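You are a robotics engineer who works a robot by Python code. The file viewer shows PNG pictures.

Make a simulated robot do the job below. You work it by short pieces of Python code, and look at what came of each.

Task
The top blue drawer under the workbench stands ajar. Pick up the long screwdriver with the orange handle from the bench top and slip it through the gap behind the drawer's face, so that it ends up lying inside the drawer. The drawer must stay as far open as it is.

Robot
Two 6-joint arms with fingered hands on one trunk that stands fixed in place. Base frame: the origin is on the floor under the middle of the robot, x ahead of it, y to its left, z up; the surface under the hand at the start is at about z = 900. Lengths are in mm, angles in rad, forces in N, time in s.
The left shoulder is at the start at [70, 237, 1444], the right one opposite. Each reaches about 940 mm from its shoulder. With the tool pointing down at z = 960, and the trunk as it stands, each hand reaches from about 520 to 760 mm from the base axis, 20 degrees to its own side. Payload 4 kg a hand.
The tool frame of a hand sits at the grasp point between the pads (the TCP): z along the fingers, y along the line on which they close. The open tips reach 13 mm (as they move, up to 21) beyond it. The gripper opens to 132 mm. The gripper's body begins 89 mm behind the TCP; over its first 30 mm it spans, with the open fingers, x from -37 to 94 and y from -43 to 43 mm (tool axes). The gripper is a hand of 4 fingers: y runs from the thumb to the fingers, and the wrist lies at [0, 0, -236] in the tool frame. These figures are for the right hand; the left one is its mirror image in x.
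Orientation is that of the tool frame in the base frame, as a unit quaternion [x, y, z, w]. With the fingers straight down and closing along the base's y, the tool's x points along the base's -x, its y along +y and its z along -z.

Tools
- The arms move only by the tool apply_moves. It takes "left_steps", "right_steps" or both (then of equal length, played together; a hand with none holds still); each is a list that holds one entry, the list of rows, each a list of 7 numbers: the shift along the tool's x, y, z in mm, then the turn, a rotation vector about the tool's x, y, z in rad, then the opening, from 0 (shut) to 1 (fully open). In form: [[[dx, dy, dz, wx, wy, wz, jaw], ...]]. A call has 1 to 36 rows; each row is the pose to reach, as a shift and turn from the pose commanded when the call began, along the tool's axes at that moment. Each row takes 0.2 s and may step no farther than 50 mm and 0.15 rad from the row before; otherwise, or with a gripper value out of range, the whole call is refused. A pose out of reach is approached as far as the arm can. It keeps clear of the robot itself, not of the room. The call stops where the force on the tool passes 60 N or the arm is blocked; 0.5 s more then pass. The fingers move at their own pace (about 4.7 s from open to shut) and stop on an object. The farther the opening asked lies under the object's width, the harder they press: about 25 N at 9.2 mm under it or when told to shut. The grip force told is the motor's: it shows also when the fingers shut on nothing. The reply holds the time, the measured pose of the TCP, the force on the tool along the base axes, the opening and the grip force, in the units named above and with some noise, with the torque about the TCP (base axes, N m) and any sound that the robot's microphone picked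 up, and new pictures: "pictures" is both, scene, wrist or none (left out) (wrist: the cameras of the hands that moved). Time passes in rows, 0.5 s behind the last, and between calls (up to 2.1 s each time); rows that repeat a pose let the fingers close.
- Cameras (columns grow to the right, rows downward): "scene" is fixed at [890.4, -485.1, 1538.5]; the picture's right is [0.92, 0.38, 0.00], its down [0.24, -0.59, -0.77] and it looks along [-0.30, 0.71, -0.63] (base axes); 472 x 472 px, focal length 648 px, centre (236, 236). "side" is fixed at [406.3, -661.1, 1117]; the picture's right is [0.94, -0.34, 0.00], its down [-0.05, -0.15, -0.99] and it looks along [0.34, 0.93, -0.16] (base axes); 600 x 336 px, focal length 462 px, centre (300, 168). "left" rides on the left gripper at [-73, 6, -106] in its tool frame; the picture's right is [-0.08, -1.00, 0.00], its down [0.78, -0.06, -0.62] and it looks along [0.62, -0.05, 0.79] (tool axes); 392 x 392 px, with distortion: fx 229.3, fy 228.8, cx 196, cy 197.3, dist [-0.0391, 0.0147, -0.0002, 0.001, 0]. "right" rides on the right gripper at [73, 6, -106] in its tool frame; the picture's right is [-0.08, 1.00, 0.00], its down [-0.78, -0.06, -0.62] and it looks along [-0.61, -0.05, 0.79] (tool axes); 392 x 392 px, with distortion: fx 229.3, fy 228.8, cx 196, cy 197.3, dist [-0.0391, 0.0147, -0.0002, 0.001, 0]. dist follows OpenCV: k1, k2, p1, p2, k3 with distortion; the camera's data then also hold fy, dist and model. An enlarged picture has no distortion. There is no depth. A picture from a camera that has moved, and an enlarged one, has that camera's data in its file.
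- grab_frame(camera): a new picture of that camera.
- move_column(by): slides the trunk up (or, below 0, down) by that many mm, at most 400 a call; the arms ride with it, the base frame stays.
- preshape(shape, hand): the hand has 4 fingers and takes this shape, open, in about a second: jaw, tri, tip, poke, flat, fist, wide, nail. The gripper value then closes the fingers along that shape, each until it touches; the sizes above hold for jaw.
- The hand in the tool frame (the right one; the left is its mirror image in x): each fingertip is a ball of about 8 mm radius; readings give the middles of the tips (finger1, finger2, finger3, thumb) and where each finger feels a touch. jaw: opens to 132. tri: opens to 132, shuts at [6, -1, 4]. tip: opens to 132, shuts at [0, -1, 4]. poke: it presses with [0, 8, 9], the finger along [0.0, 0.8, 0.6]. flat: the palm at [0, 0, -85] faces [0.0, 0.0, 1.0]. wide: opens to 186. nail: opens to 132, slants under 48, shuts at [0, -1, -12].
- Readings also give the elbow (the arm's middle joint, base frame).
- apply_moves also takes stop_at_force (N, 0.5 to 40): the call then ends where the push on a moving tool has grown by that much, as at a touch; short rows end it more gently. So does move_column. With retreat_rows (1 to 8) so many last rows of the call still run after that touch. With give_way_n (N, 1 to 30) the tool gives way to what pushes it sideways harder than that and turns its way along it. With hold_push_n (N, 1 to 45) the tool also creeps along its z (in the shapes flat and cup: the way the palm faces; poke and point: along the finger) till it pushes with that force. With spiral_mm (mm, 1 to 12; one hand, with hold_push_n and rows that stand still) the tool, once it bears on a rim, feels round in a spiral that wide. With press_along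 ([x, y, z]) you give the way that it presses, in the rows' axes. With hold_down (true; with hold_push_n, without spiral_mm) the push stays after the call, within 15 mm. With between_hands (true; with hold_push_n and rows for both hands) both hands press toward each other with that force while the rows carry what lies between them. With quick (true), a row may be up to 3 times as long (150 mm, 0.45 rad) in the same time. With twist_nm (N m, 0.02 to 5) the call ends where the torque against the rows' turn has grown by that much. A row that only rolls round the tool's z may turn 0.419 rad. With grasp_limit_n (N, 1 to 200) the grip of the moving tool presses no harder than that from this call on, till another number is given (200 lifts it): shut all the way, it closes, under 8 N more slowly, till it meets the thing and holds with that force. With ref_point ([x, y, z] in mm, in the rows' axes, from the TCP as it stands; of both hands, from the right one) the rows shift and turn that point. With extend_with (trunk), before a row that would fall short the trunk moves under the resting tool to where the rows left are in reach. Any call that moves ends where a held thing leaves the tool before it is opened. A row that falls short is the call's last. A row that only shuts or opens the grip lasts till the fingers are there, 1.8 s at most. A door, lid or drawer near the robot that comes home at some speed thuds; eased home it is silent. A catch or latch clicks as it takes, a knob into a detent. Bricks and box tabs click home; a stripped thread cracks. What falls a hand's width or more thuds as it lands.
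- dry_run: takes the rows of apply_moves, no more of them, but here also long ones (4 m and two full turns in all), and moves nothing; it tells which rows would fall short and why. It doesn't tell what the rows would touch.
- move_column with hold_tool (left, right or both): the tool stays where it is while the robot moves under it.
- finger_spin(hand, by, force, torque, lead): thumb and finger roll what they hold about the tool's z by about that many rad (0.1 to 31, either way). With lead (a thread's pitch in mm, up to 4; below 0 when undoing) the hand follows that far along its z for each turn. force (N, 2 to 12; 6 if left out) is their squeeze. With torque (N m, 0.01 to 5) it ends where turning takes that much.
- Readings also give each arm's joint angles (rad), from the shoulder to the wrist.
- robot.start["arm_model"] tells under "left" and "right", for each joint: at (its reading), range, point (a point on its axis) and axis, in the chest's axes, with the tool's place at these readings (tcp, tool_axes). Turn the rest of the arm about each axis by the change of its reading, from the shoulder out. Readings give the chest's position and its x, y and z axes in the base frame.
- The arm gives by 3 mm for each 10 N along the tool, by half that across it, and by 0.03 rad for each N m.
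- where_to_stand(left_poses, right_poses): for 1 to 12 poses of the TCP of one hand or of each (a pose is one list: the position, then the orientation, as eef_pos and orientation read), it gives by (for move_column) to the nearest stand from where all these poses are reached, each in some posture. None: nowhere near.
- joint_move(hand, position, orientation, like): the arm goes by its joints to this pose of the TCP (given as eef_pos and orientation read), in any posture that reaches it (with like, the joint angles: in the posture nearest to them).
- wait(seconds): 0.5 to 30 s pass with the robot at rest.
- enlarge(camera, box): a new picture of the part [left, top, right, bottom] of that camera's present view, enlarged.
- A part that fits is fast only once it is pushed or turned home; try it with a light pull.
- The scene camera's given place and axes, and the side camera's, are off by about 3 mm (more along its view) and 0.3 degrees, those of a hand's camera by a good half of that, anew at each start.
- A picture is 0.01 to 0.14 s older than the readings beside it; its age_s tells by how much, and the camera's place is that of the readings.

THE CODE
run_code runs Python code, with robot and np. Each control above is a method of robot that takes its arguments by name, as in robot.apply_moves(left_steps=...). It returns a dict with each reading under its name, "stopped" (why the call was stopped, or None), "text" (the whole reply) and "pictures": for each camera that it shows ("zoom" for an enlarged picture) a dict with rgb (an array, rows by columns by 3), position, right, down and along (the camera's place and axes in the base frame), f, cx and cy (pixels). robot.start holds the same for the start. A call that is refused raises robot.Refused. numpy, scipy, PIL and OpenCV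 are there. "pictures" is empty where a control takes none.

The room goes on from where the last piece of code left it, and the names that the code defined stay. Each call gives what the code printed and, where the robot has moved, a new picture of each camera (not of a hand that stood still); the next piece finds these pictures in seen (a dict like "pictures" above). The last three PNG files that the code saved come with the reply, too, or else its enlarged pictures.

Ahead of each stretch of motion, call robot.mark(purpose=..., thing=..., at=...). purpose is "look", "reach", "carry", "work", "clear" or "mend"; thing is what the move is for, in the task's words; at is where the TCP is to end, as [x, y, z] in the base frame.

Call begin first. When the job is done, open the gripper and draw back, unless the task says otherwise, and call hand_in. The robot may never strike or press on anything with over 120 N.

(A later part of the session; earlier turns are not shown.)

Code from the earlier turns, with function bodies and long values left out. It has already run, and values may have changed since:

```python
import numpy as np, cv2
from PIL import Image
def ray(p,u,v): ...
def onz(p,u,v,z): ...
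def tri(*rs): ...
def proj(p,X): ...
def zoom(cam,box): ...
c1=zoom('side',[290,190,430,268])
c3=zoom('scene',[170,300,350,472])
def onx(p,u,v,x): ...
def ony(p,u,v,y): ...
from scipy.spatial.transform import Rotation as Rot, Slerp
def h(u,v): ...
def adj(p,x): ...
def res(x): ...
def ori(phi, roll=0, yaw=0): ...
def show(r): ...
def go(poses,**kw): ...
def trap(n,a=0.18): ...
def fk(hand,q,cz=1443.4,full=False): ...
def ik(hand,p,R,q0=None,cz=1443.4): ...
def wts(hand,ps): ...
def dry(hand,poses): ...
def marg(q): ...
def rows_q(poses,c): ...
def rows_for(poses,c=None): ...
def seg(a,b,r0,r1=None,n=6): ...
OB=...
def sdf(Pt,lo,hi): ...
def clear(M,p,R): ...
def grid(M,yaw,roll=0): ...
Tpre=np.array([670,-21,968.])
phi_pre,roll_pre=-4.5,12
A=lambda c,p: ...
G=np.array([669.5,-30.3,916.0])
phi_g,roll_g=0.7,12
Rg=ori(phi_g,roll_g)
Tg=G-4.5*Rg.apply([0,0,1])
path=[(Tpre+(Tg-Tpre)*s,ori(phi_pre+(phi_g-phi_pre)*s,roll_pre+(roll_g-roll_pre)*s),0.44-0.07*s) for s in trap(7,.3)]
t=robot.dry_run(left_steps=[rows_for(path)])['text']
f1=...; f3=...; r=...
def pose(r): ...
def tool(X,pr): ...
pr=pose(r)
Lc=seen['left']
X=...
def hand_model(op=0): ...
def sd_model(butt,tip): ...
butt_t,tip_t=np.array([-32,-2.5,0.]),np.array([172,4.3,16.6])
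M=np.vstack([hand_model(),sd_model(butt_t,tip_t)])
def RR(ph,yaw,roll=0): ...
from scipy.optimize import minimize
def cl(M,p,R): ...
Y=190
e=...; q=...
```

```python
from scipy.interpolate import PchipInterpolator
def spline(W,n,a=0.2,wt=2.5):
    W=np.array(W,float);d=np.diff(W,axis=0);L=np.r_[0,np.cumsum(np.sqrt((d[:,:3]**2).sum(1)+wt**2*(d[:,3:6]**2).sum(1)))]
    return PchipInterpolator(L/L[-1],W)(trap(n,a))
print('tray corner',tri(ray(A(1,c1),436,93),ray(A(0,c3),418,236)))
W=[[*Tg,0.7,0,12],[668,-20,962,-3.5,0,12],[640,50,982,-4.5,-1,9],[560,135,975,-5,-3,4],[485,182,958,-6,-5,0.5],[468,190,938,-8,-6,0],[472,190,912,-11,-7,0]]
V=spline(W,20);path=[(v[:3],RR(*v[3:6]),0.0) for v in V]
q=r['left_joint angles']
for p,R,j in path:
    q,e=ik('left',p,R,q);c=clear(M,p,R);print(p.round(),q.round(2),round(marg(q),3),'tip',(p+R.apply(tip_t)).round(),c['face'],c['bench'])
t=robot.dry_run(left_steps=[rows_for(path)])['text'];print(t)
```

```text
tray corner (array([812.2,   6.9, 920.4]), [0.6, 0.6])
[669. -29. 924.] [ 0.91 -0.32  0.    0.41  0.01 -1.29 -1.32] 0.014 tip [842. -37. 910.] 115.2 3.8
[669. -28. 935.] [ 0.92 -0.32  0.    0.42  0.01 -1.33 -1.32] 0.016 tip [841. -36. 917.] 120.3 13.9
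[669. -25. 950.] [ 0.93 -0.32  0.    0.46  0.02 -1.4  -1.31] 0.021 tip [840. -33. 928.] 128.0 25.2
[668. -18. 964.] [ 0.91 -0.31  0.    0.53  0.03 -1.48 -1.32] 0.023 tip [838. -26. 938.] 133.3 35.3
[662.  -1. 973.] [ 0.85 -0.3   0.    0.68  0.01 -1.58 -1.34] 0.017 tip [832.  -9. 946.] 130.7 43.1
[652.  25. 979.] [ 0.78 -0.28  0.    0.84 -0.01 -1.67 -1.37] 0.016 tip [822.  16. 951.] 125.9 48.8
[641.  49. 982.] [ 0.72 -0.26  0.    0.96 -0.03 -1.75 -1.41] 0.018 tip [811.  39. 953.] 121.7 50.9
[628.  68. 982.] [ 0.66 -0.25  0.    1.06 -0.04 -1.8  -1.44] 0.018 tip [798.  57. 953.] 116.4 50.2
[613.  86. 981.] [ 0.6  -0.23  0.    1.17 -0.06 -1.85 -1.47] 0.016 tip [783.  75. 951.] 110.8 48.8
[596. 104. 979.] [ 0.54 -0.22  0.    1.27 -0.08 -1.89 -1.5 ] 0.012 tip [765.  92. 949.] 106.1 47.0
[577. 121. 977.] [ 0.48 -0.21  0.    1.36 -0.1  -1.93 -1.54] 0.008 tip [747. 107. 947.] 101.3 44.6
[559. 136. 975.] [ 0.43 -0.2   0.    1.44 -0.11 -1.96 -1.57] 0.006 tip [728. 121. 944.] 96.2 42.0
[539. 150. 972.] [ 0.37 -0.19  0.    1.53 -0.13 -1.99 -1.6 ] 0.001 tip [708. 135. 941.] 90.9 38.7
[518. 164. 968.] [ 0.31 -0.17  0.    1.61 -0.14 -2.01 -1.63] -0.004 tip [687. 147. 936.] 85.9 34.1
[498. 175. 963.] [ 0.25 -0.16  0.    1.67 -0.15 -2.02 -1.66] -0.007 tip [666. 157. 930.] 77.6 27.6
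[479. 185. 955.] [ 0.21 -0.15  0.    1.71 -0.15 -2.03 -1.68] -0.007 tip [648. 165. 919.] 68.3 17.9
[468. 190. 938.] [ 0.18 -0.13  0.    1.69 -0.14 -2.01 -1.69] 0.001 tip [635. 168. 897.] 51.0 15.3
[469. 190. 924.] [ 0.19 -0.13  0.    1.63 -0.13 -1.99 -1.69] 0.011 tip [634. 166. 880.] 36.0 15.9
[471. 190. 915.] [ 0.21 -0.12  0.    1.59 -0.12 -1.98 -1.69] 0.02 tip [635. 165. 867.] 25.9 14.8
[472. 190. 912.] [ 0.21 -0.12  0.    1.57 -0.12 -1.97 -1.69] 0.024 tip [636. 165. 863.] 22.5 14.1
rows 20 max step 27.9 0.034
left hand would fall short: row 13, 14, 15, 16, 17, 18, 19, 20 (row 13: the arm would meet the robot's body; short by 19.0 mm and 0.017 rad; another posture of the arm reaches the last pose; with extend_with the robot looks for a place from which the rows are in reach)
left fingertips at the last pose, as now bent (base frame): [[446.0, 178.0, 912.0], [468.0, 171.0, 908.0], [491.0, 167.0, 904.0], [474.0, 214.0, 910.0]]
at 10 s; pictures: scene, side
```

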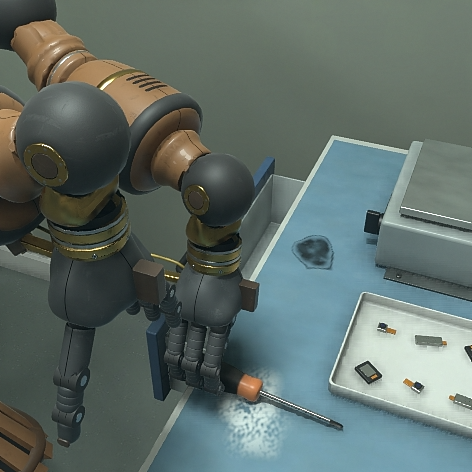

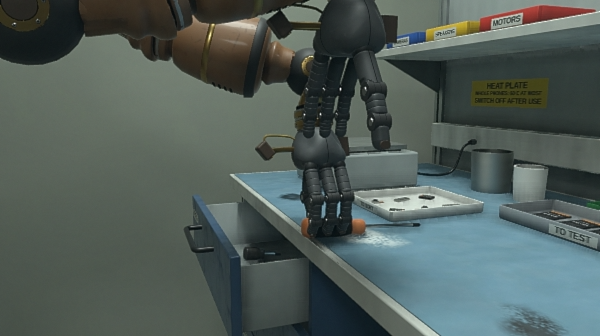

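```python
W=[[*Tg,0.7,0,12],[668,-20,960,-3.5,0,12],[640,52,975,-4.5,-1,10],[560,140,962,-4.5,-3,7],[488,186,950,-5,-6,4.5],[469,195,932,-7,-8,3.5],[472,195,911,-11,-9,3]]
V=spline(W,20);path=[(v[:3],RR(*v[3:6]),0.0) for v in V]
q=r['left_joint angles'];ok=True
for i,(p,R,j) in enumerate(path):
    q,e=ik('left',p,R,q);c=clear(M,p,R);print(p.round(),q[5].round(2),round(marg(q),3),c['face'],c['bench'])
    if i>1 and min(c.values())<10: ok=False
t=robot.dry_run(left_steps=[rows_for(path)])['text'];print(t,ok)
if ok and t.startswith('every row'):
    robot.mark(purpose='carry',thing='long screwdriver with the orange handle',at=[472,195,911])
    r=go(path,pictures='both');pr=pose(r)
    f1=zoom('side',[100,110,340,290]);f3=zoom('left',[80,180,320,350]);f2=zoom('scene',[80,170,290,380])
```

```text
[669. -29. 924.] -1.28 0.014 115.2 3.8
[669. -28. 935.] -1.33 0.017 120.3 13.8
[669. -25. 950.] -1.4 0.022 127.8 24.8
[668. -18. 962.] -1.47 0.025 131.6 33.2
[662.   1. 969.] -1.56 0.022 126.9 38.7
[652.  26. 973.] -1.66 0.023 120.5 42.5
[641.  50. 975.] -1.73 0.029 115.6 44.1
[629.  69. 974.] -1.78 0.032 109.8 43.4
[614.  88. 972.] -1.82 0.034 102.9 41.3
[598. 106. 969.] -1.86 0.036 96.5 38.4
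[580. 122. 966.] -1.89 0.039 90.4 35.0
[563. 138. 962.] -1.92 0.042 84.6 31.8
[544. 152. 960.] -1.94 0.045 79.3 29.1
[523. 166. 957.] -1.97 0.047 75.7 26.4
[503. 178. 954.] -1.99 0.049 70.4 22.6
[484. 188. 948.] -1.99 0.05 64.0 16.0
[469. 195. 934.] -1.99 0.053 49.3 13.6
[469. 195. 922.] -1.98 0.057 35.8 15.2
[471. 195. 914.] -1.98 0.065 25.8 15.0
[472. 195. 911.] -1.97 0.068 22.2 14.6
rows 20 max step 27.6 0.039
every row is in reach
left fingertips at the last pose, as now bent (base frame): [[446.0, 183.0, 912.0], [468.0, 176.0, 908.0], [490.0, 171.0, 904.0], [475.0, 218.0, 907.0]] True
rows 20 max step 27.6 0.039
stopped None
time_s 14.7
left_eef_pos [472.7, 196.0, 910.6]
left_orientation [0.992, -0.076, -0.092, 0.033]
left_wrist_force [-0.1, -0.4, -0.7]
left_ft_torque [0.02, 0.02, 0.0]
left_width 28.6
left_grasp_force 25.0
left_fingertips [[-23.5, 15.1, 5.1], [0.2, 19.0, 6.2], [22.7, 20.4, 5.2], [-0.2, -24.3, 2.0]]
left_joint angles [0.213, -0.075, 0.0, 1.569, -0.021, -1.97, -1.707]
right_eef_pos [643.9, -168.6, 1074.0]
chest position [-0.4, 0.4, 1443.5]
left_touch [[-22.5, 8.9, 3.4], [0.2, 13.7, 4.1], [22.3, 13.0, 4.5], [0.1, -17.6, 3.1]]
left joints allow a turn about the tool's z of [1.222, -4.712]
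err [ 0.7  1.  -0.4] [ 0.001 -0.003 -0.001]
at 15 s; pictures: scene, left, side, 117_zoom.png, 118_zoom.png, 119_zoom.png
```

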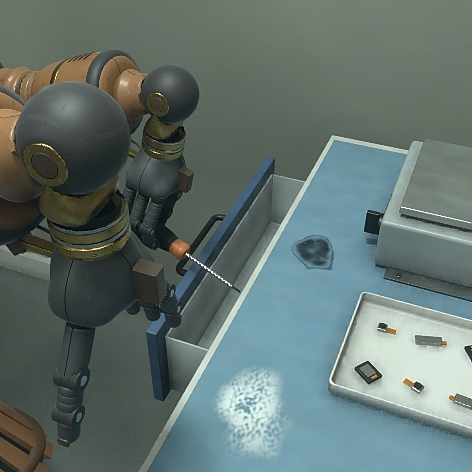

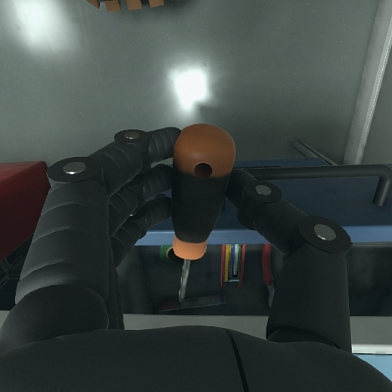

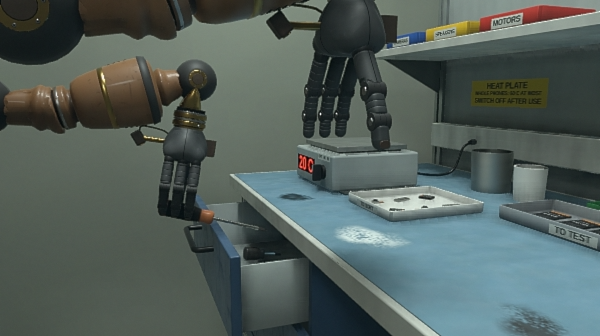

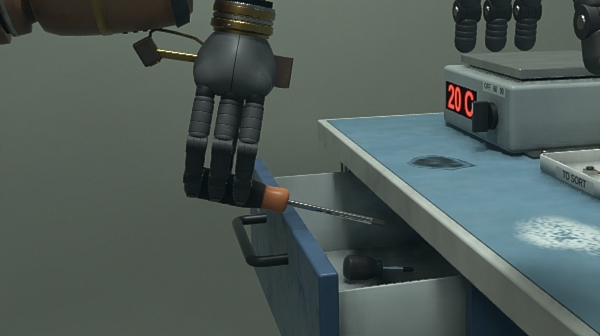

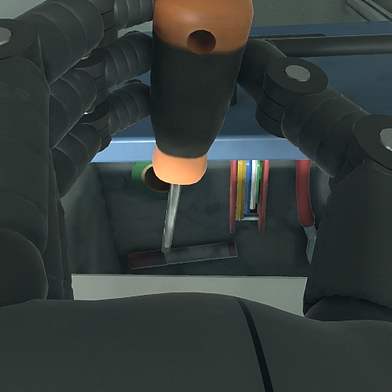

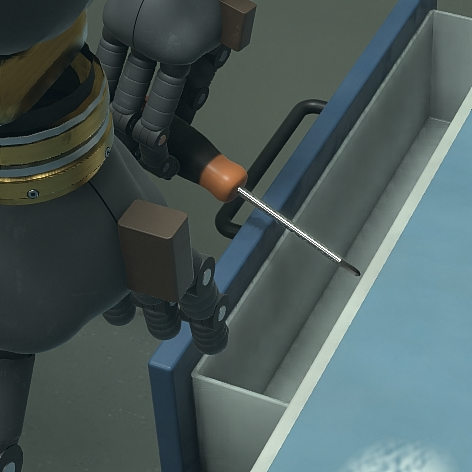

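```python
g1=zoom('left',[115,225,295,335])
Image.fromarray((255*(g1['rgb']/255.)**0.6).astype(np.uint8)).resize((1176,1176),Image.LANCZOS).save('g1.png')
im=np.array(Image.fromarray((255*(g1['rgb']/255.)**0.6).astype(np.uint8)).resize((1176,1176),Image.LANCZOS))
for x in range(640,861,20):
    for y in range(80,341,20):
        u,v=proj(g1,[x,y,722])*3;cv2.circle(im,(int(u),int(v)),2,(255,255,0),-1)
        if y==80:cv2.putText(im,str(x),(int(u)-45,int(v)+4),0,0.5,(255,255,255),1)
        if x==640:cv2.putText(im,str(y),(int(u)-15,int(v)-8),0,0.5,(255,255,255),1)
Image.fromarray(im).save('g1grid.png')
X,e=tri(ray(seen['left'],180.5,303),ray(A(1,f1),386,222),ray(A(0,f2),360,275));print('tip',X,e,tool(X,pr))
print('face back edge',[onz(f3,u,v,858.5).round(1) for u,v in[(95,162),(300,159)]],'front',[onz(f3,u,v,858.5).round(1) for u,v in[(115,139),(280,138)]])
print('bench lower edge',[onz(f3,u,v,866).round(1) for u,v in[(75,274),(305,277)]])
```

```text
tip [635.  164.5 862.2] [0.7, 1.0, 1.3] [171.2   3.7  18.6]
face back edge [array([558.1, 130.2, 858.5]), array([557.8, 250. , 858.5])] front [array([541.7, 145.2, 858.5]), array([543. , 238.2, 858.5])]
bench lower edge [array([650.9, 100.2, 866. ]), array([650.2, 257.9, 866. ])]
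at 15 s; pictures: g1.png, g1grid.png
```

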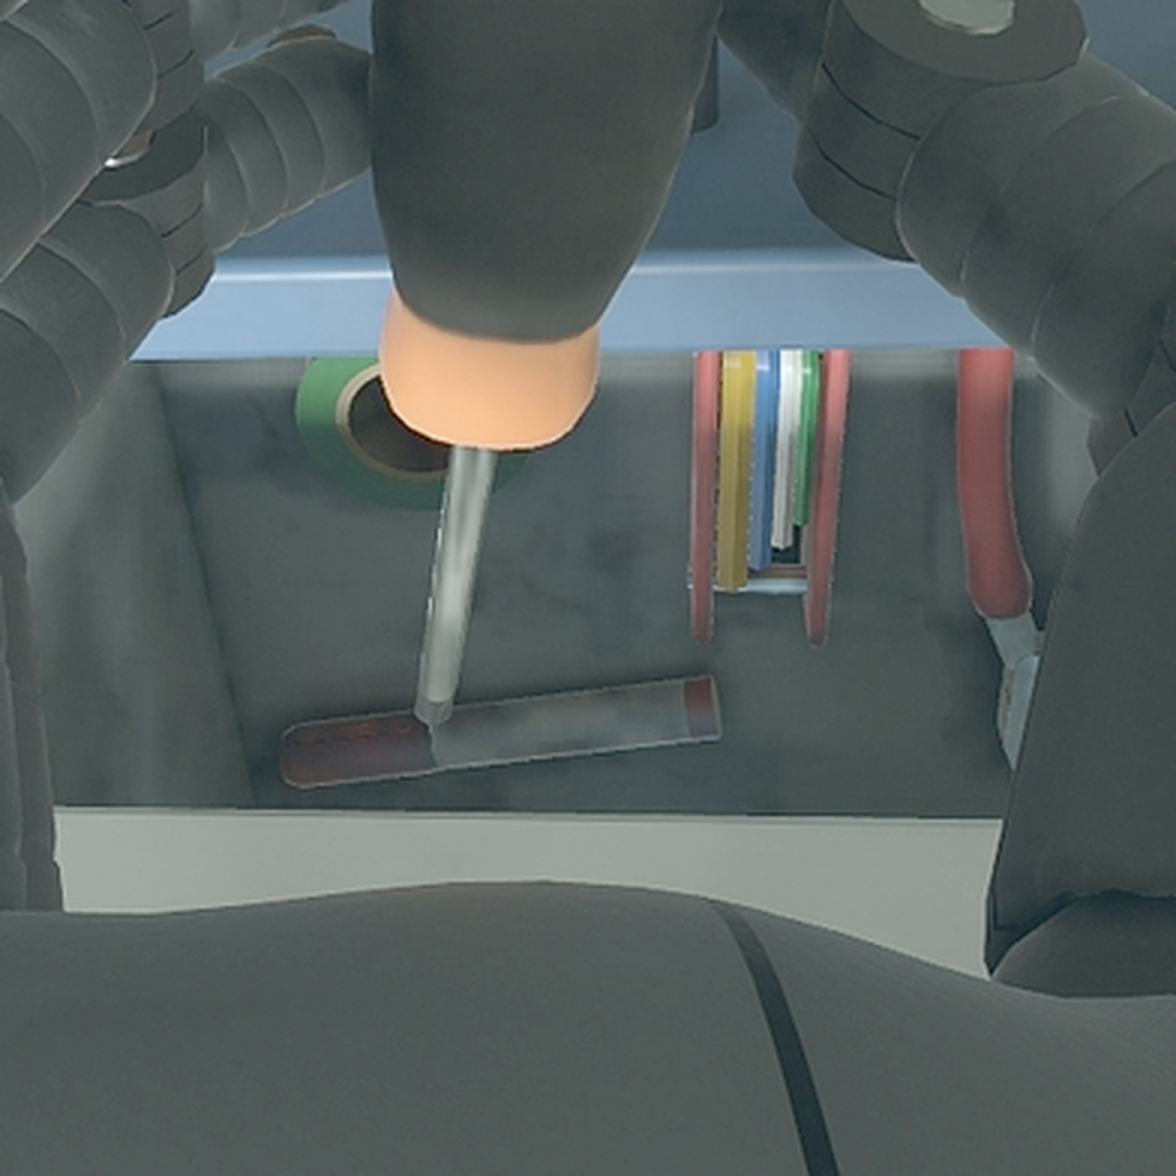

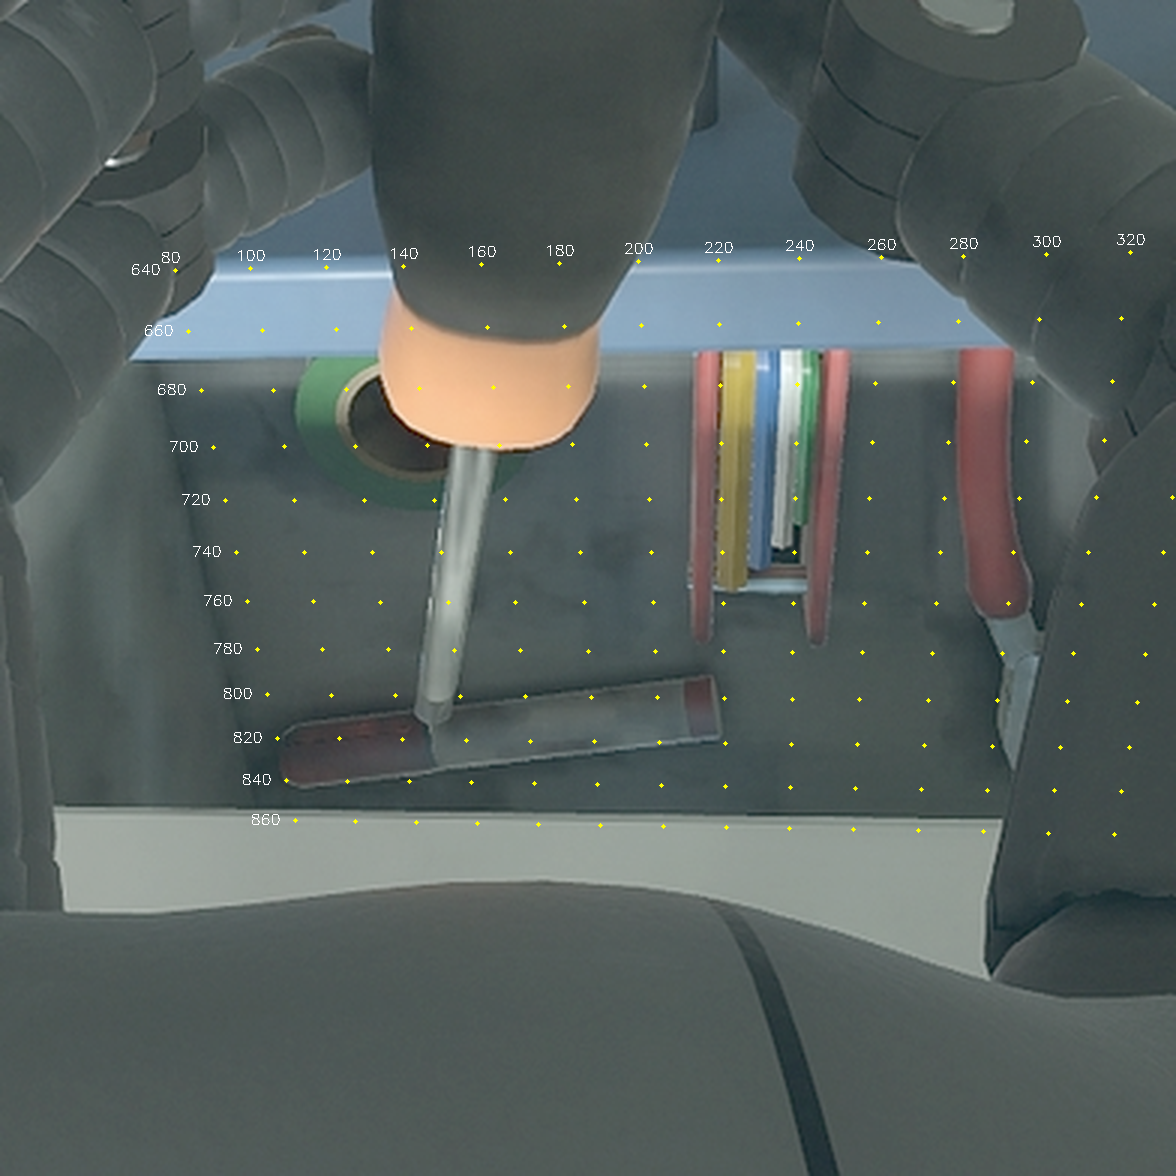

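```python
butt_t,tip_t=np.array([-32,-2.5,0.]),np.array([171.6,4.0,17.6])
M=np.vstack([hand_model(),sd_model(butt_t,tip_t)])
OB['face']=([541,43,700],[558,537,858.5])
def wd(p,R):
    q,e=ik('left',np.array(p,float),R,[.6,-.1,0,1.0,0,-1.7,-1.6]);return q,e
Y=193
def reach(p,R):
    w=np.array(p)-236.3*R.apply([0,0,1]);return np.linalg.norm(w-[69.4,236.7,1443.7])
for x in(540,560,575,585,592,597,600):
    s=minimize(lambda v:-min(cl(M,[x,Y,v[0]],RR(v[1],-12)).min(),14)+0.02*abs(v[1])+3*max(0,reach([x,Y,v[0]],RR(v[1],-12))-697),[885,-18],method='Nelder-Mead',options=dict(initial_simplex=[[880,-16],[883,-16],[880,-18]]))
    v=s.x;print(x,v.round(1),cl(M,[x,Y,v[0]],RR(v[1],-12)).round(1),wd([x,Y,v[0]],RR(v[1],-12))[0].round(2))
for z,yaw in[(860,-12),(850,-12),(840,-12),(830,-10),(820,-6),(810,-1),(800,4),(795,6),(791,7),(788,7),(785,7)]:
    s=min((minimize(lambda v:-cl(M,[v[0],Y,z],RR(v[1],yaw)).min(),v0,method='Nelder-Mead',options=dict(initial_simplex=np.array(v0)+np.vstack([np.zeros(2),2*np.eye(2)]))) for v0 in[(603,-12),(606,-2),(612,10)]),key=lambda s:s.fun)
    v=s.x;print(z,yaw,v.round(1),cl(M,[v[0],Y,z],RR(v[1],yaw)).round(1),wd([v[0],Y,z],RR(v[1],yaw))[0].round(2))
k1=zoom('side',[140,115,240,171]);k2=zoom('scene',[120,140,220,240]);k3=zoom('side',[150,175,250,231])
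```

```text
540 [904.6 -23.8] [ 14.   34.5  82.7 276.5  97.   18.9  14. ] [ 0.59 -0.07  0.    0.94 -0.04 -1.95 -1.73]
560 [895.2 -24.4] [ 14.   33.1  82.7 273.   86.1  18.5  14. ] [ 0.7  -0.07  0.    0.73 -0.03 -1.85 -1.73]
575 [886.5 -24.9] [ 13.9  32.   82.7 270.1  76.   13.9  15.3] [ 0.83 -0.06  0.    0.45 -0.02 -1.72 -1.72]
585 [876.8 -21.6] [  9.6  28.7  82.7 267.7  74.6   9.6  13. ] [ 0.82 -0.06  0.    0.45 -0.02 -1.66 -1.72]
592 [872.6 -19.6] [  8.2  28.   82.7 266.8  75.6   8.2  10.2] [ 0.82 -0.06  0.    0.45 -0.03 -1.62 -1.72]
597 [868.9 -18.1] [  8.2  26.2  82.7 266.   75.9   8.2   9.1] [ 0.82 -0.06  0.    0.45 -0.03 -1.59 -1.72]
600 [865.4 -17. ] [  9.1  23.8  82.7 265.2  75.3   9.1   9.5] [ 0.82 -0.06  0.    0.45 -0.03 -1.57 -1.72]
860 -12 [603.8 -15.2] [ 10.6  19.6  82.1 264.   74.8  10.6  10.6] [ 0.8  -0.06  0.    0.48 -0.03 -1.54 -1.72]
850 -12 [604.7 -11.2] [ 10.5  11.3  79.1 262.1  75.7  10.5  10.5] [ 0.71 -0.07  0.    0.63 -0.04 -1.53 -1.73]
840 -12 [608.6  -6.6] [ 12.7   9.6  76.1 260.5  78.6   9.6   9.6] [ 0.64 -0.07  0.    0.73 -0.05 -1.48 -1.73]
830 -10 [611.7  -1. ] [ 14.5  10.7  73.6 258.7  84.4  10.7  10.7] [ 0.55 -0.07  0.    0.84 -0.06 -1.41 -1.7 ]
820 -6 [614.3   5.8] [ 14.   12.1  71.9 257.   78.7  12.1  12.1] [ 0.46 -0.08  0.    0.95 -0.07 -1.32 -1.63]
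810 -1 [616.3  11.8] [ 13.   12.3  69.9 255.7  66.2  12.3  12.3] [ 0.39 -0.08  0.    1.02 -0.08 -1.21 -1.54]
800 4 [615.   12.2] [ 12.5  12.5  67.1 255.3  56.   12.5  20.9] [ 0.39 -0.08  0.    0.99 -0.08 -1.17 -1.46]
795 6 [619.2  15.7] [ 11.9  13.8  66.3 255.3  49.6  11.9  15.8] [ 0.36 -0.08  0.    1.   -0.09 -1.1  -1.42]
791 7 [614.3  14. ] [  9.1  10.5  66.  255.4  46.3   9.1  24.9] [ 0.37 -0.08  0.    0.98 -0.08 -1.12 -1.4 ]
788 7 [611.2  12.4] [  7.3   8.   66.  255.4  43.9   7.3  32.5] [ 0.39 -0.08  0.    0.96 -0.08 -1.13 -1.4 ]
785 7 [607.9  10.4] [  6.    6.   66.  255.4  41.7   6.   41.5] [ 0.41 -0.07  0.    0.92 -0.08 -1.15 -1.4 ]
at 15 s; pictures: 122_zoom.png, 123_zoom.png, 124_zoom.png
```

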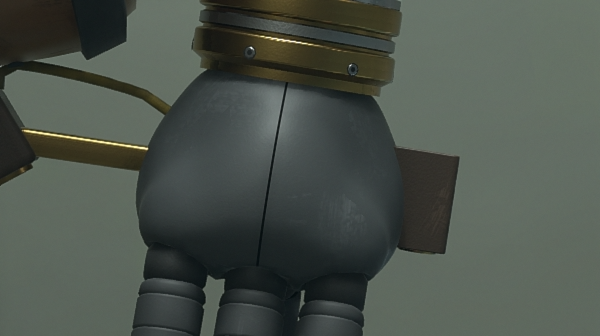

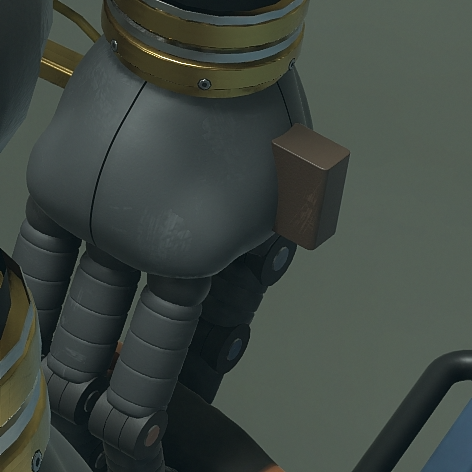

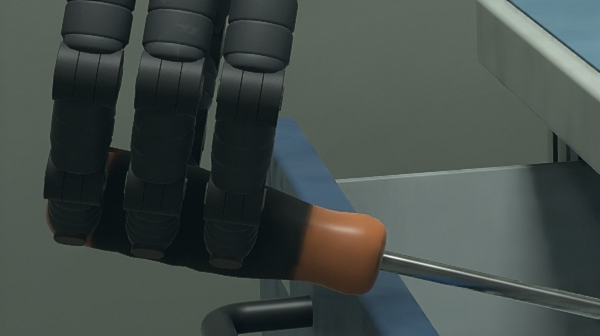

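```python
for a,b in[((459,156),(331,172)),((445,254),(312,251))]:
    X,e=tri(ray(A(1,k1),*a),ray(A(0,k2),*b));print('box',tool(X,pr),e)
def overlay(z,c,pr,M,name):
    p=A(c,z);im=np.array(Image.fromarray((255*(z['rgb']/255.)**0.7).astype(np.uint8)).resize((z['rgb'].shape[1]*2,z['rgb'].shape[0]*2),Image.LANCZOS))
    mask=np.zeros(im.shape[:2],np.uint8)
    for X,rad in zip(pr[1].apply(M[:,:3])+pr[0],M[:,3]):
        u,v=proj(p,X)*2;cv2.circle(mask,(int(round(u)),int(round(v))),int(round(2*rad*p['f']/((X-p['position'])@p['along']))),255,-1)
    cv2.drawContours(im,cv2.findContours(mask,cv2.RETR_LIST,cv2.CHAIN_APPROX_NONE)[0],-1,(255,255,0),1)
    Image.fromarray(im).save(name)
overlay(f1,1,pr,M,'ov.png')
W=[[472,195,911,-11,-9,3],[505,195,908,-16.5,-10.5,2],[540,195,901,-22,-12,1],[572,194,887,-24,-12,0],[585,194,877,-21.6,-12,0],[592,193.5,872.6,-19.6,-12,0],[597,193,868.7,-18.1,-12,0],[603,193,860,-15,-12,0],[604.7,193,850,-11.2,-12,0],[608.4,192,840,-6.6,-11,0],[611,191,830,-1.2,-8,0]]
V=spline(W,32,a=0.08);path=[(v[:3],RR(*v[3:6]),0.0) for v in V]
for i,(p,R,j) in enumerate(path):
    q,e=wd(p,R);print(p.round(),q[[3,5]].round(2),cl(M,p,R)[[0,1,5,6]].round(1))
t=robot.dry_run(left_steps=[rows_for(path)])['text'];print(t)
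```

```text
box [  53.6    6.3 -132.8] [0.7, 0.7]
box [  53.3    7.4 -102.8] [0.1, 0.1]
[473. 195. 911.] [ 1.56 -1.98] [21.1 43.5 14.  45.3]
[477. 195. 911.] [ 1.54 -1.98] [19.4 43.1 11.5 42.2]
[483. 195. 910.] [ 1.49 -1.98] [17.3 42.6  8.8 37.1]
[490. 195. 910.] [ 1.45 -1.99] [15.7 41.2  9.1 31.9]
[496. 195. 909.] [ 1.4  -1.99] [13.9 38.6 10.8 26.7]
[502. 195. 908.] [ 1.35 -1.99] [12.2 36.6 12.2 21.6]
[509. 195. 908.] [ 1.3  -1.98] [11.5 34.8 13.5 16.6]
[515. 195. 907.] [ 1.24 -1.98] [11.8 33.2 15.  12.2]
[521. 195. 905.] [ 1.18 -1.97] [12.3 32.3 16.2  9.7]
[528. 195. 904.] [ 1.11 -1.96] [12.4 32.2 17.3  9.9]
[534. 195. 903.] [ 1.05 -1.95] [12.1 32.6 18.  11.2]
[540. 195. 901.] [ 0.98 -1.93] [11.7 33.4 18.1 11.9]
[547. 195. 899.] [ 0.91 -1.91] [11.9 33.  18.2 12.3]
[553. 195. 896.] [ 0.84 -1.88] [12.4 32.1 18.4 13. ]
[560. 194. 893.] [ 0.75 -1.85] [12.7 31.8 18.8 13.6]
[566. 194. 890.] [ 0.66 -1.81] [12.8 31.4 19.1 14.2]
[572. 194. 887.] [ 0.57 -1.76] [12.8 31.3 15.8 14.5]
[577. 194. 883.] [ 0.5  -1.72] [12.  30.7 12.  14.1]
[582. 194. 879.] [ 0.47 -1.68] [10.5 29.5  9.8 13.3]
[588. 194. 875.] [ 0.45 -1.65] [ 9.7 28.7  9.2 11.8]
[593. 193. 872.] [ 0.46 -1.62] [ 8.  27.9  8.1 10.1]
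[597. 193. 868.] [ 0.45 -1.59] [ 8.1 25.9  8.4  9.3]
[601. 193. 864.] [ 0.47 -1.57] [ 9.3 22.5  9.3  9.6]
[603. 193. 859.] [ 0.52 -1.55] [ 9.9 18.4 11.2 10.9]
[604. 193. 854.] [ 0.58 -1.54] [10.5 14.1 10.8 10.6]
[605. 193. 849.] [ 0.64 -1.53] [10.7 10.9 10.5 10.5]
[607. 193. 845.] [ 0.68 -1.51] [11.4  9.7 10.   9.8]
[608. 192. 840.] [ 0.72 -1.48] [12.9  9.5  9.   9.6]
[609. 192. 836.] [ 0.77 -1.46] [14.  10.6  9.  10. ]
[610. 191. 833.] [ 0.81 -1.44] [14.6 10.7  9.3 10.5]
[611. 191. 831.] [ 0.83 -1.42] [15.  11.2  9.7 10.9]
[611. 191. 830.] [ 0.84 -1.42] [15.1 11.1  9.8 11. ]
rows 32 max step 7.1 0.04
every row is in reach
left fingertips at the last pose, as now bent (base frame): [[586.0, 179.0, 826.0], [608.0, 172.0, 825.0], [630.0, 168.0, 825.0], [614.0, 215.0, 828.0]]
at 15 s; pictures: scene, side, ov.png
```

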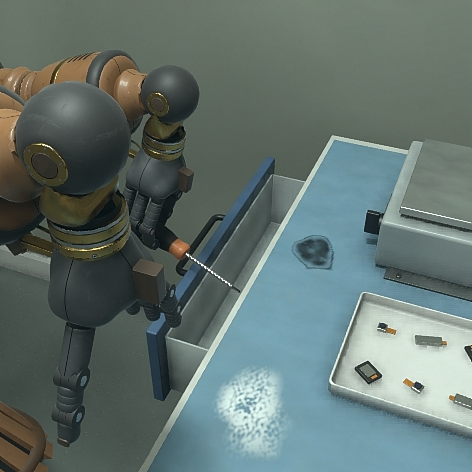

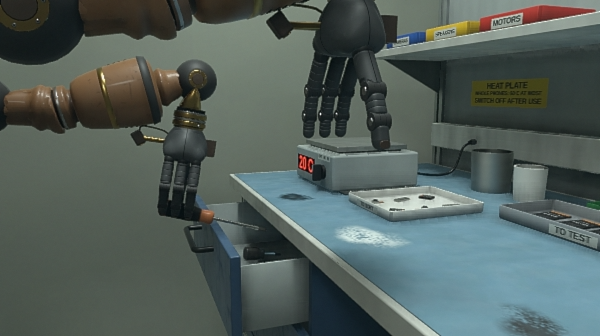

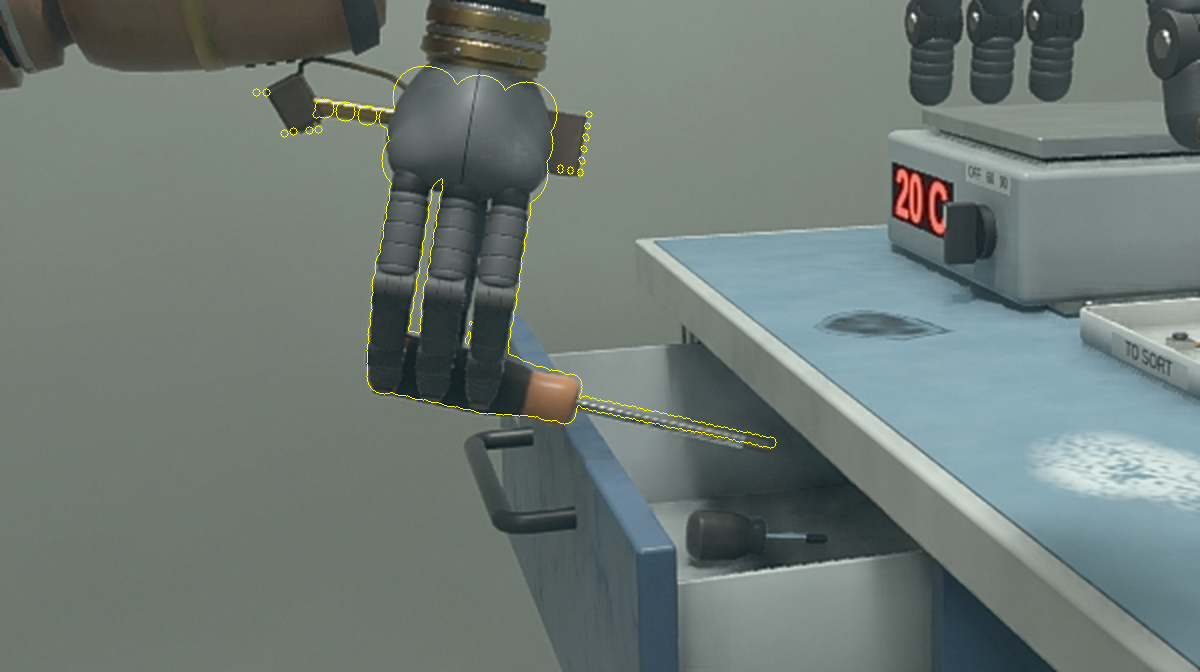

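```python
robot.mark(purpose='carry',thing='long screwdriver with the orange handle',at=[611,191,830])
r=go(path,stop_at_force=4,pictures='both');pr=pose(r)
f1=zoom('side',[170,150,350,320]);overlay(f1,1,pr,M,'ov.png')
f2=zoom('scene',[130,190,310,370]);overlay(f2,0,pr,M,'ov2.png')
def gridpic(Lc,name,xs_=range(580,821,20),ys_=range(100,301,20)):
    im=np.array(Image.fromarray((255*(Lc['rgb']/255.)**0.65).astype(np.uint8)).resize((1176,1176),Image.LANCZOS))
    for x in xs_:
        for y in ys_:
            u,v=proj(Lc,[x,y,722])*3;cv2.circle(im,(int(u),int(v)),2,(255,255,0),-1)
            if y==ys_[0]:cv2.putText(im,str(x),(int(u)-45,int(v)+4),0,0.5,(255,255,255),1)
            if x==xs_[0]:cv2.putText(im,str(y),(int(u)-15,int(v)-8),0,0.5,(255,255,255),1)
    Image.fromarray(im).save(name)
gridpic(r['pictures']['left'],'grid.png')
```

```text
rows 32 max step 7.1 0.04
stopped None
time_s 22.8
left_eef_pos [609.9, 191.1, 829.7]
left_orientation [0.997, -0.071, -0.011, 0.0]
left_wrist_force [-0.7, 0.4, -0.6]
left_ft_torque [0.02, 0.04, 0.03]
left_width 28.2
left_grasp_force 25.1
left_fingertips [[-23.5, 15.1, 5.1], [0.2, 19.0, 6.2], [22.7, 20.4, 5.2], [-0.2, -24.3, 2.0]]
left_joint angles [0.555, -0.077, 0.0, 0.84, -0.068, -1.419, -1.66]
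right_eef_pos [644.3, -168.8, 1073.8]
chest position [0.1, 0.2, 1443.5]
left_touch [[-23.4, 9.3, 5.0], [0.5, 13.9, 3.7], [23.2, 14.1, 3.8], [-0.1, -18.2, 3.6]]
left joints allow a turn about the tool's z of [1.222, -4.538]
err [-1.1  0.1 -0.3] [ 0.002  0.001 -0.003]
at 23 s; pictures: scene, left, side, ov.png, ov2.png, grid.png
```

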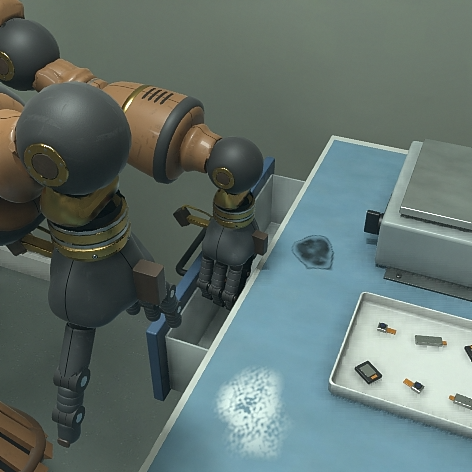

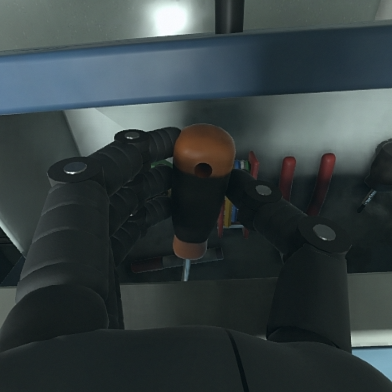

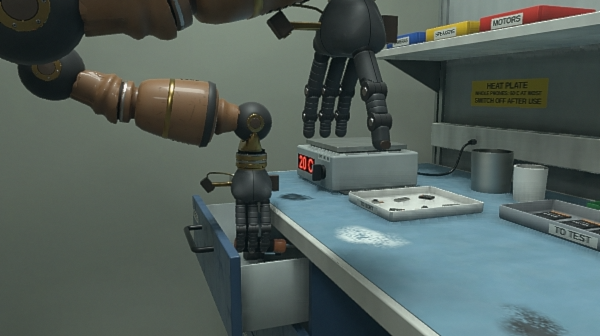

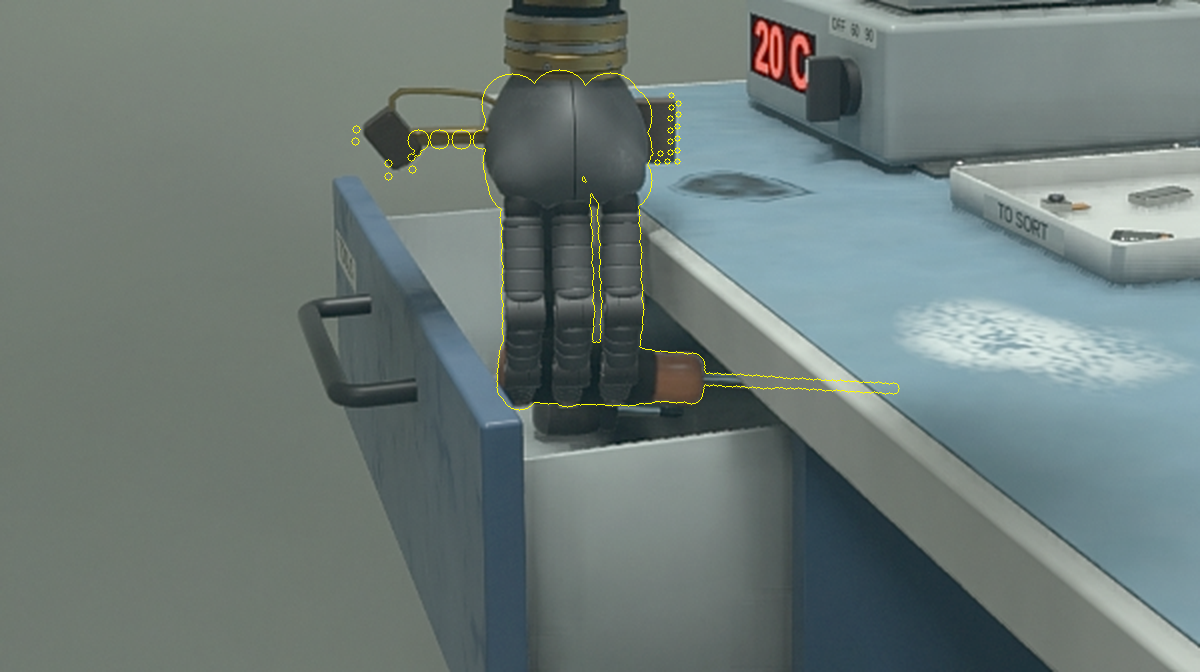

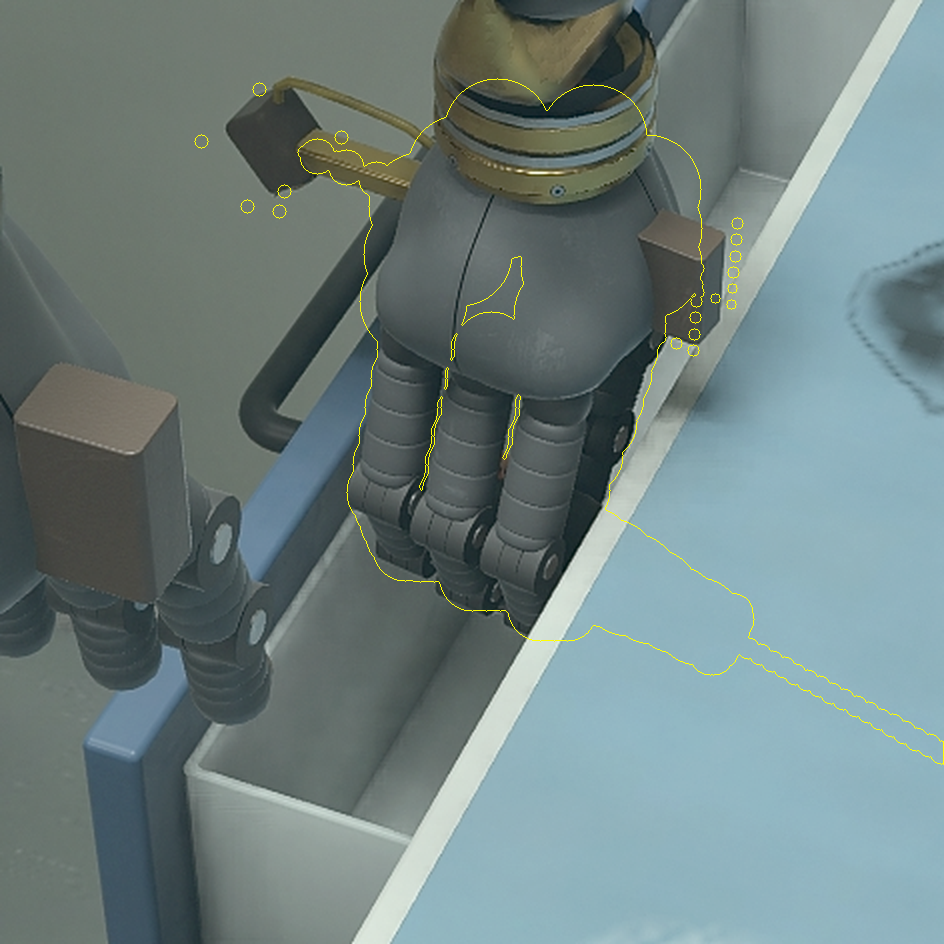

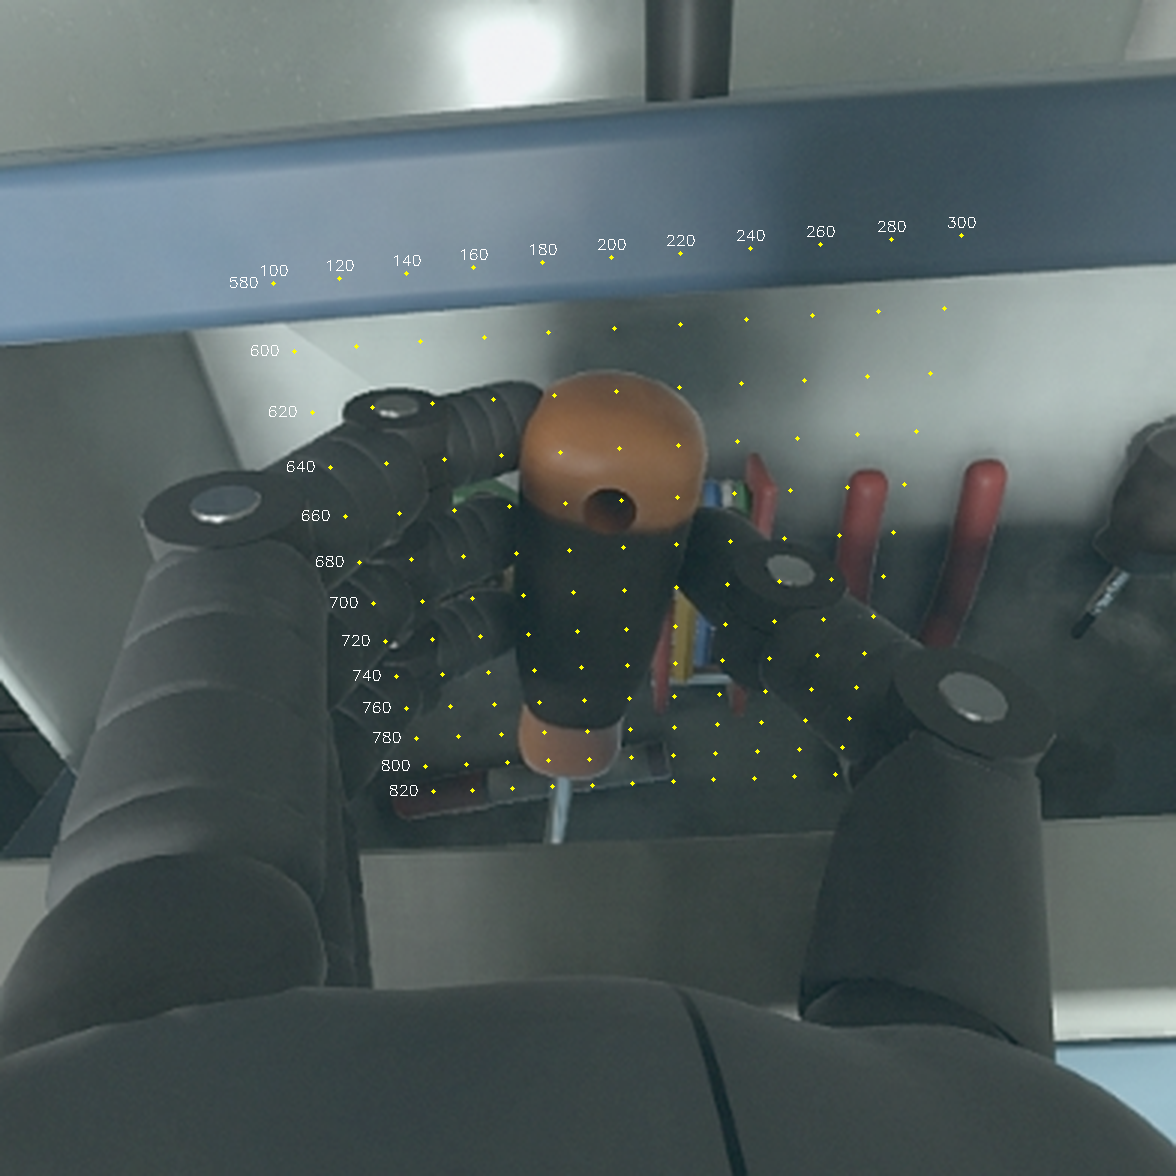

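```python
def HM(op=0):
    H=hand_model(op);H=H[~((H[:,0]>42)&(H[:,3]<2))]
    b=[]
    for y in(-7,7): b+=seg((53,y,-103.5),(53,y,-133),1,1,8)+[[x,y,-103.5,1] for x in(41,44,47,50)]
    return np.vstack([H,b])
M=np.vstack([HM(),sd_model(butt_t,tip_t)]);Mo=np.vstack([M,HM(10)])
for z in(795,792,790,788,786):
    for ph in(6,8,10,12):
        xx=max(np.arange(598,620,.5),key=lambda x:cl(Mo,[x,186,z],RR(ph,6)).min())
        print(z,ph,xx,cl(Mo,[xx,186,z],RR(ph,6))[[0,1,5]].round(1),'tip',(RR(ph,6).apply(tip_t)+[xx,186,z]).round())
```

```text
795 6 602.5 [8.  5.7 6. ] tip [774. 200. 795.]
795 8 605.5 [8.8 7.3 7.5] tip [777. 200. 801.]
795 10 608.5 [9.2 8.6 8.9] tip [780. 200. 807.]
795 12 612.0 [ 9.8 10.  10. ] tip [783. 200. 813.]
792 6 602.0 [7.4 5.1 5.3] tip [774. 200. 792.]
792 8 605.0 [7.6 6.1 6.4] tip [777. 200. 798.]
792 10 608.5 [8.3 7.7 7.2] tip [780. 200. 804.]
792 12 611.5 [8.6 8.8 8.6] tip [782. 200. 810.]
790 6 602.5 [7.3 5.  4.7] tip [774. 200. 790.]
790 8 605.0 [7.1 5.6 6. ] tip [777. 200. 796.]
790 10 608.0 [7.4 6.8 7. ] tip [780. 200. 802.]
790 12 611.0 [7.8 8.1 8.2] tip [782. 200. 808.]
788 6 602.5 [6.9 4.6 4.7] tip [774. 200. 788.]
788 8 605.5 [7.3 5.8 5.5] tip [777. 200. 794.]
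788 10 608.0 [7.3 6.6 6.8] tip [780. 200. 800.]
788 12 611.5 [7.7 8.  7.3] tip [782. 200. 806.]
786 6 602.5 [6.8 4.4 4.7] tip [774. 200. 786.]
786 8 605.5 [7.2 5.8 5.5] tip [777. 200. 792.]
786 10 608.5 [7.2 6.6 6.3] tip [780. 200. 798.]
786 12 612.0 [6.4 7.8 6.7] tip [783. 200. 804.]
at 23 s; pictures: none, as the robot has not moved
```

```python
W=[[611,191,830,-1.2,-8,0],[613,190,819,5,-3,0],[613,188,807,9.5,2,0],[610.5,186.5,796,10.5,5.5,0],[609.3,186,785,10.3,6,0]]
V=spline(W,11,a=0.2);path=[(v[:3],RR(*v[3:6]),0.0) for v in V]
mc=min(cl(M,p,R).min() for p,R,j in path);print([round(cl(M,p,R).min(),1) for p,R,j in path])
t=robot.dry_run(left_steps=[rows_for(path)])['text'];print(t)
if mc>5 and t.startswith('every row'):
    robot.mark(purpose='carry',thing='long screwdriver with the orange handle',at=[609,186,785])
    r=go(path,stop_at_force=3,pictures='both');pr=pose(r);print(clear(Mo,*pr))
    f1=zoom('side',[170,150,350,320])
    gridpic(r['pictures']['left'],'grid.png');overlay(f1,1,pr,M,'ov.png')
```

```text
[np.float64(10.0), np.float64(10.3), np.float64(10.5), np.float64(10.5), np.float64(11.1), np.float64(11.5), np.float64(12.2), np.float64(10.7), np.float64(7.1), np.float64(6.1), np.float64(6.1)]
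rows 11 max step 7.0 0.048
every row is in reach
left fingertips at the last pose, as now bent (base frame): [[589.0, 169.0, 777.0], [612.0, 167.0, 781.0], [634.0, 168.0, 785.0], [607.0, 210.0, 783.0]]
rows 11 max step 7.0 0.048
stopped None
time_s 25.5
left_eef_pos [608.6, 184.8, 785.1]
left_orientation [0.995, 0.054, 0.088, 0.004]
left_wrist_force [-0.5, -0.4, -1.0]
left_ft_torque [0.01, 0.07, 0.03]
left_width 27.6
left_grasp_force 25.0
left_fingertips [[-23.5, 15.1, 5.1], [0.2, 19.0, 6.2], [23.9, 19.4, 5.3], [-0.4, -24.9, 2.5]]
left_joint angles [0.415, -0.087, 0.0, 0.911, -0.094, -1.152, -1.405]
right_eef_pos [644.1, -168.6, 1073.9]
chest position [-0.2, 0.3, 1443.5]
left_touch [[-23.0, 9.3, 4.8], [0.5, 13.2, 4.3], [23.1, 13.8, 4.5], [-0.5, -18.3, 2.6]]
left joints allow a turn about the tool's z of [1.571, -4.363]
err [-0.7 -1.2  0.1] [0.001 0.003 0.004]
{'face': 6.8, 'front': 6.4, 'near': 53.5, 'far': 260.6, 'floor': 41.9, 'bench': 6.4, 'rail': 42.1}
at 26 s; pictures: scene, left, side, grid.png, ov.png
```

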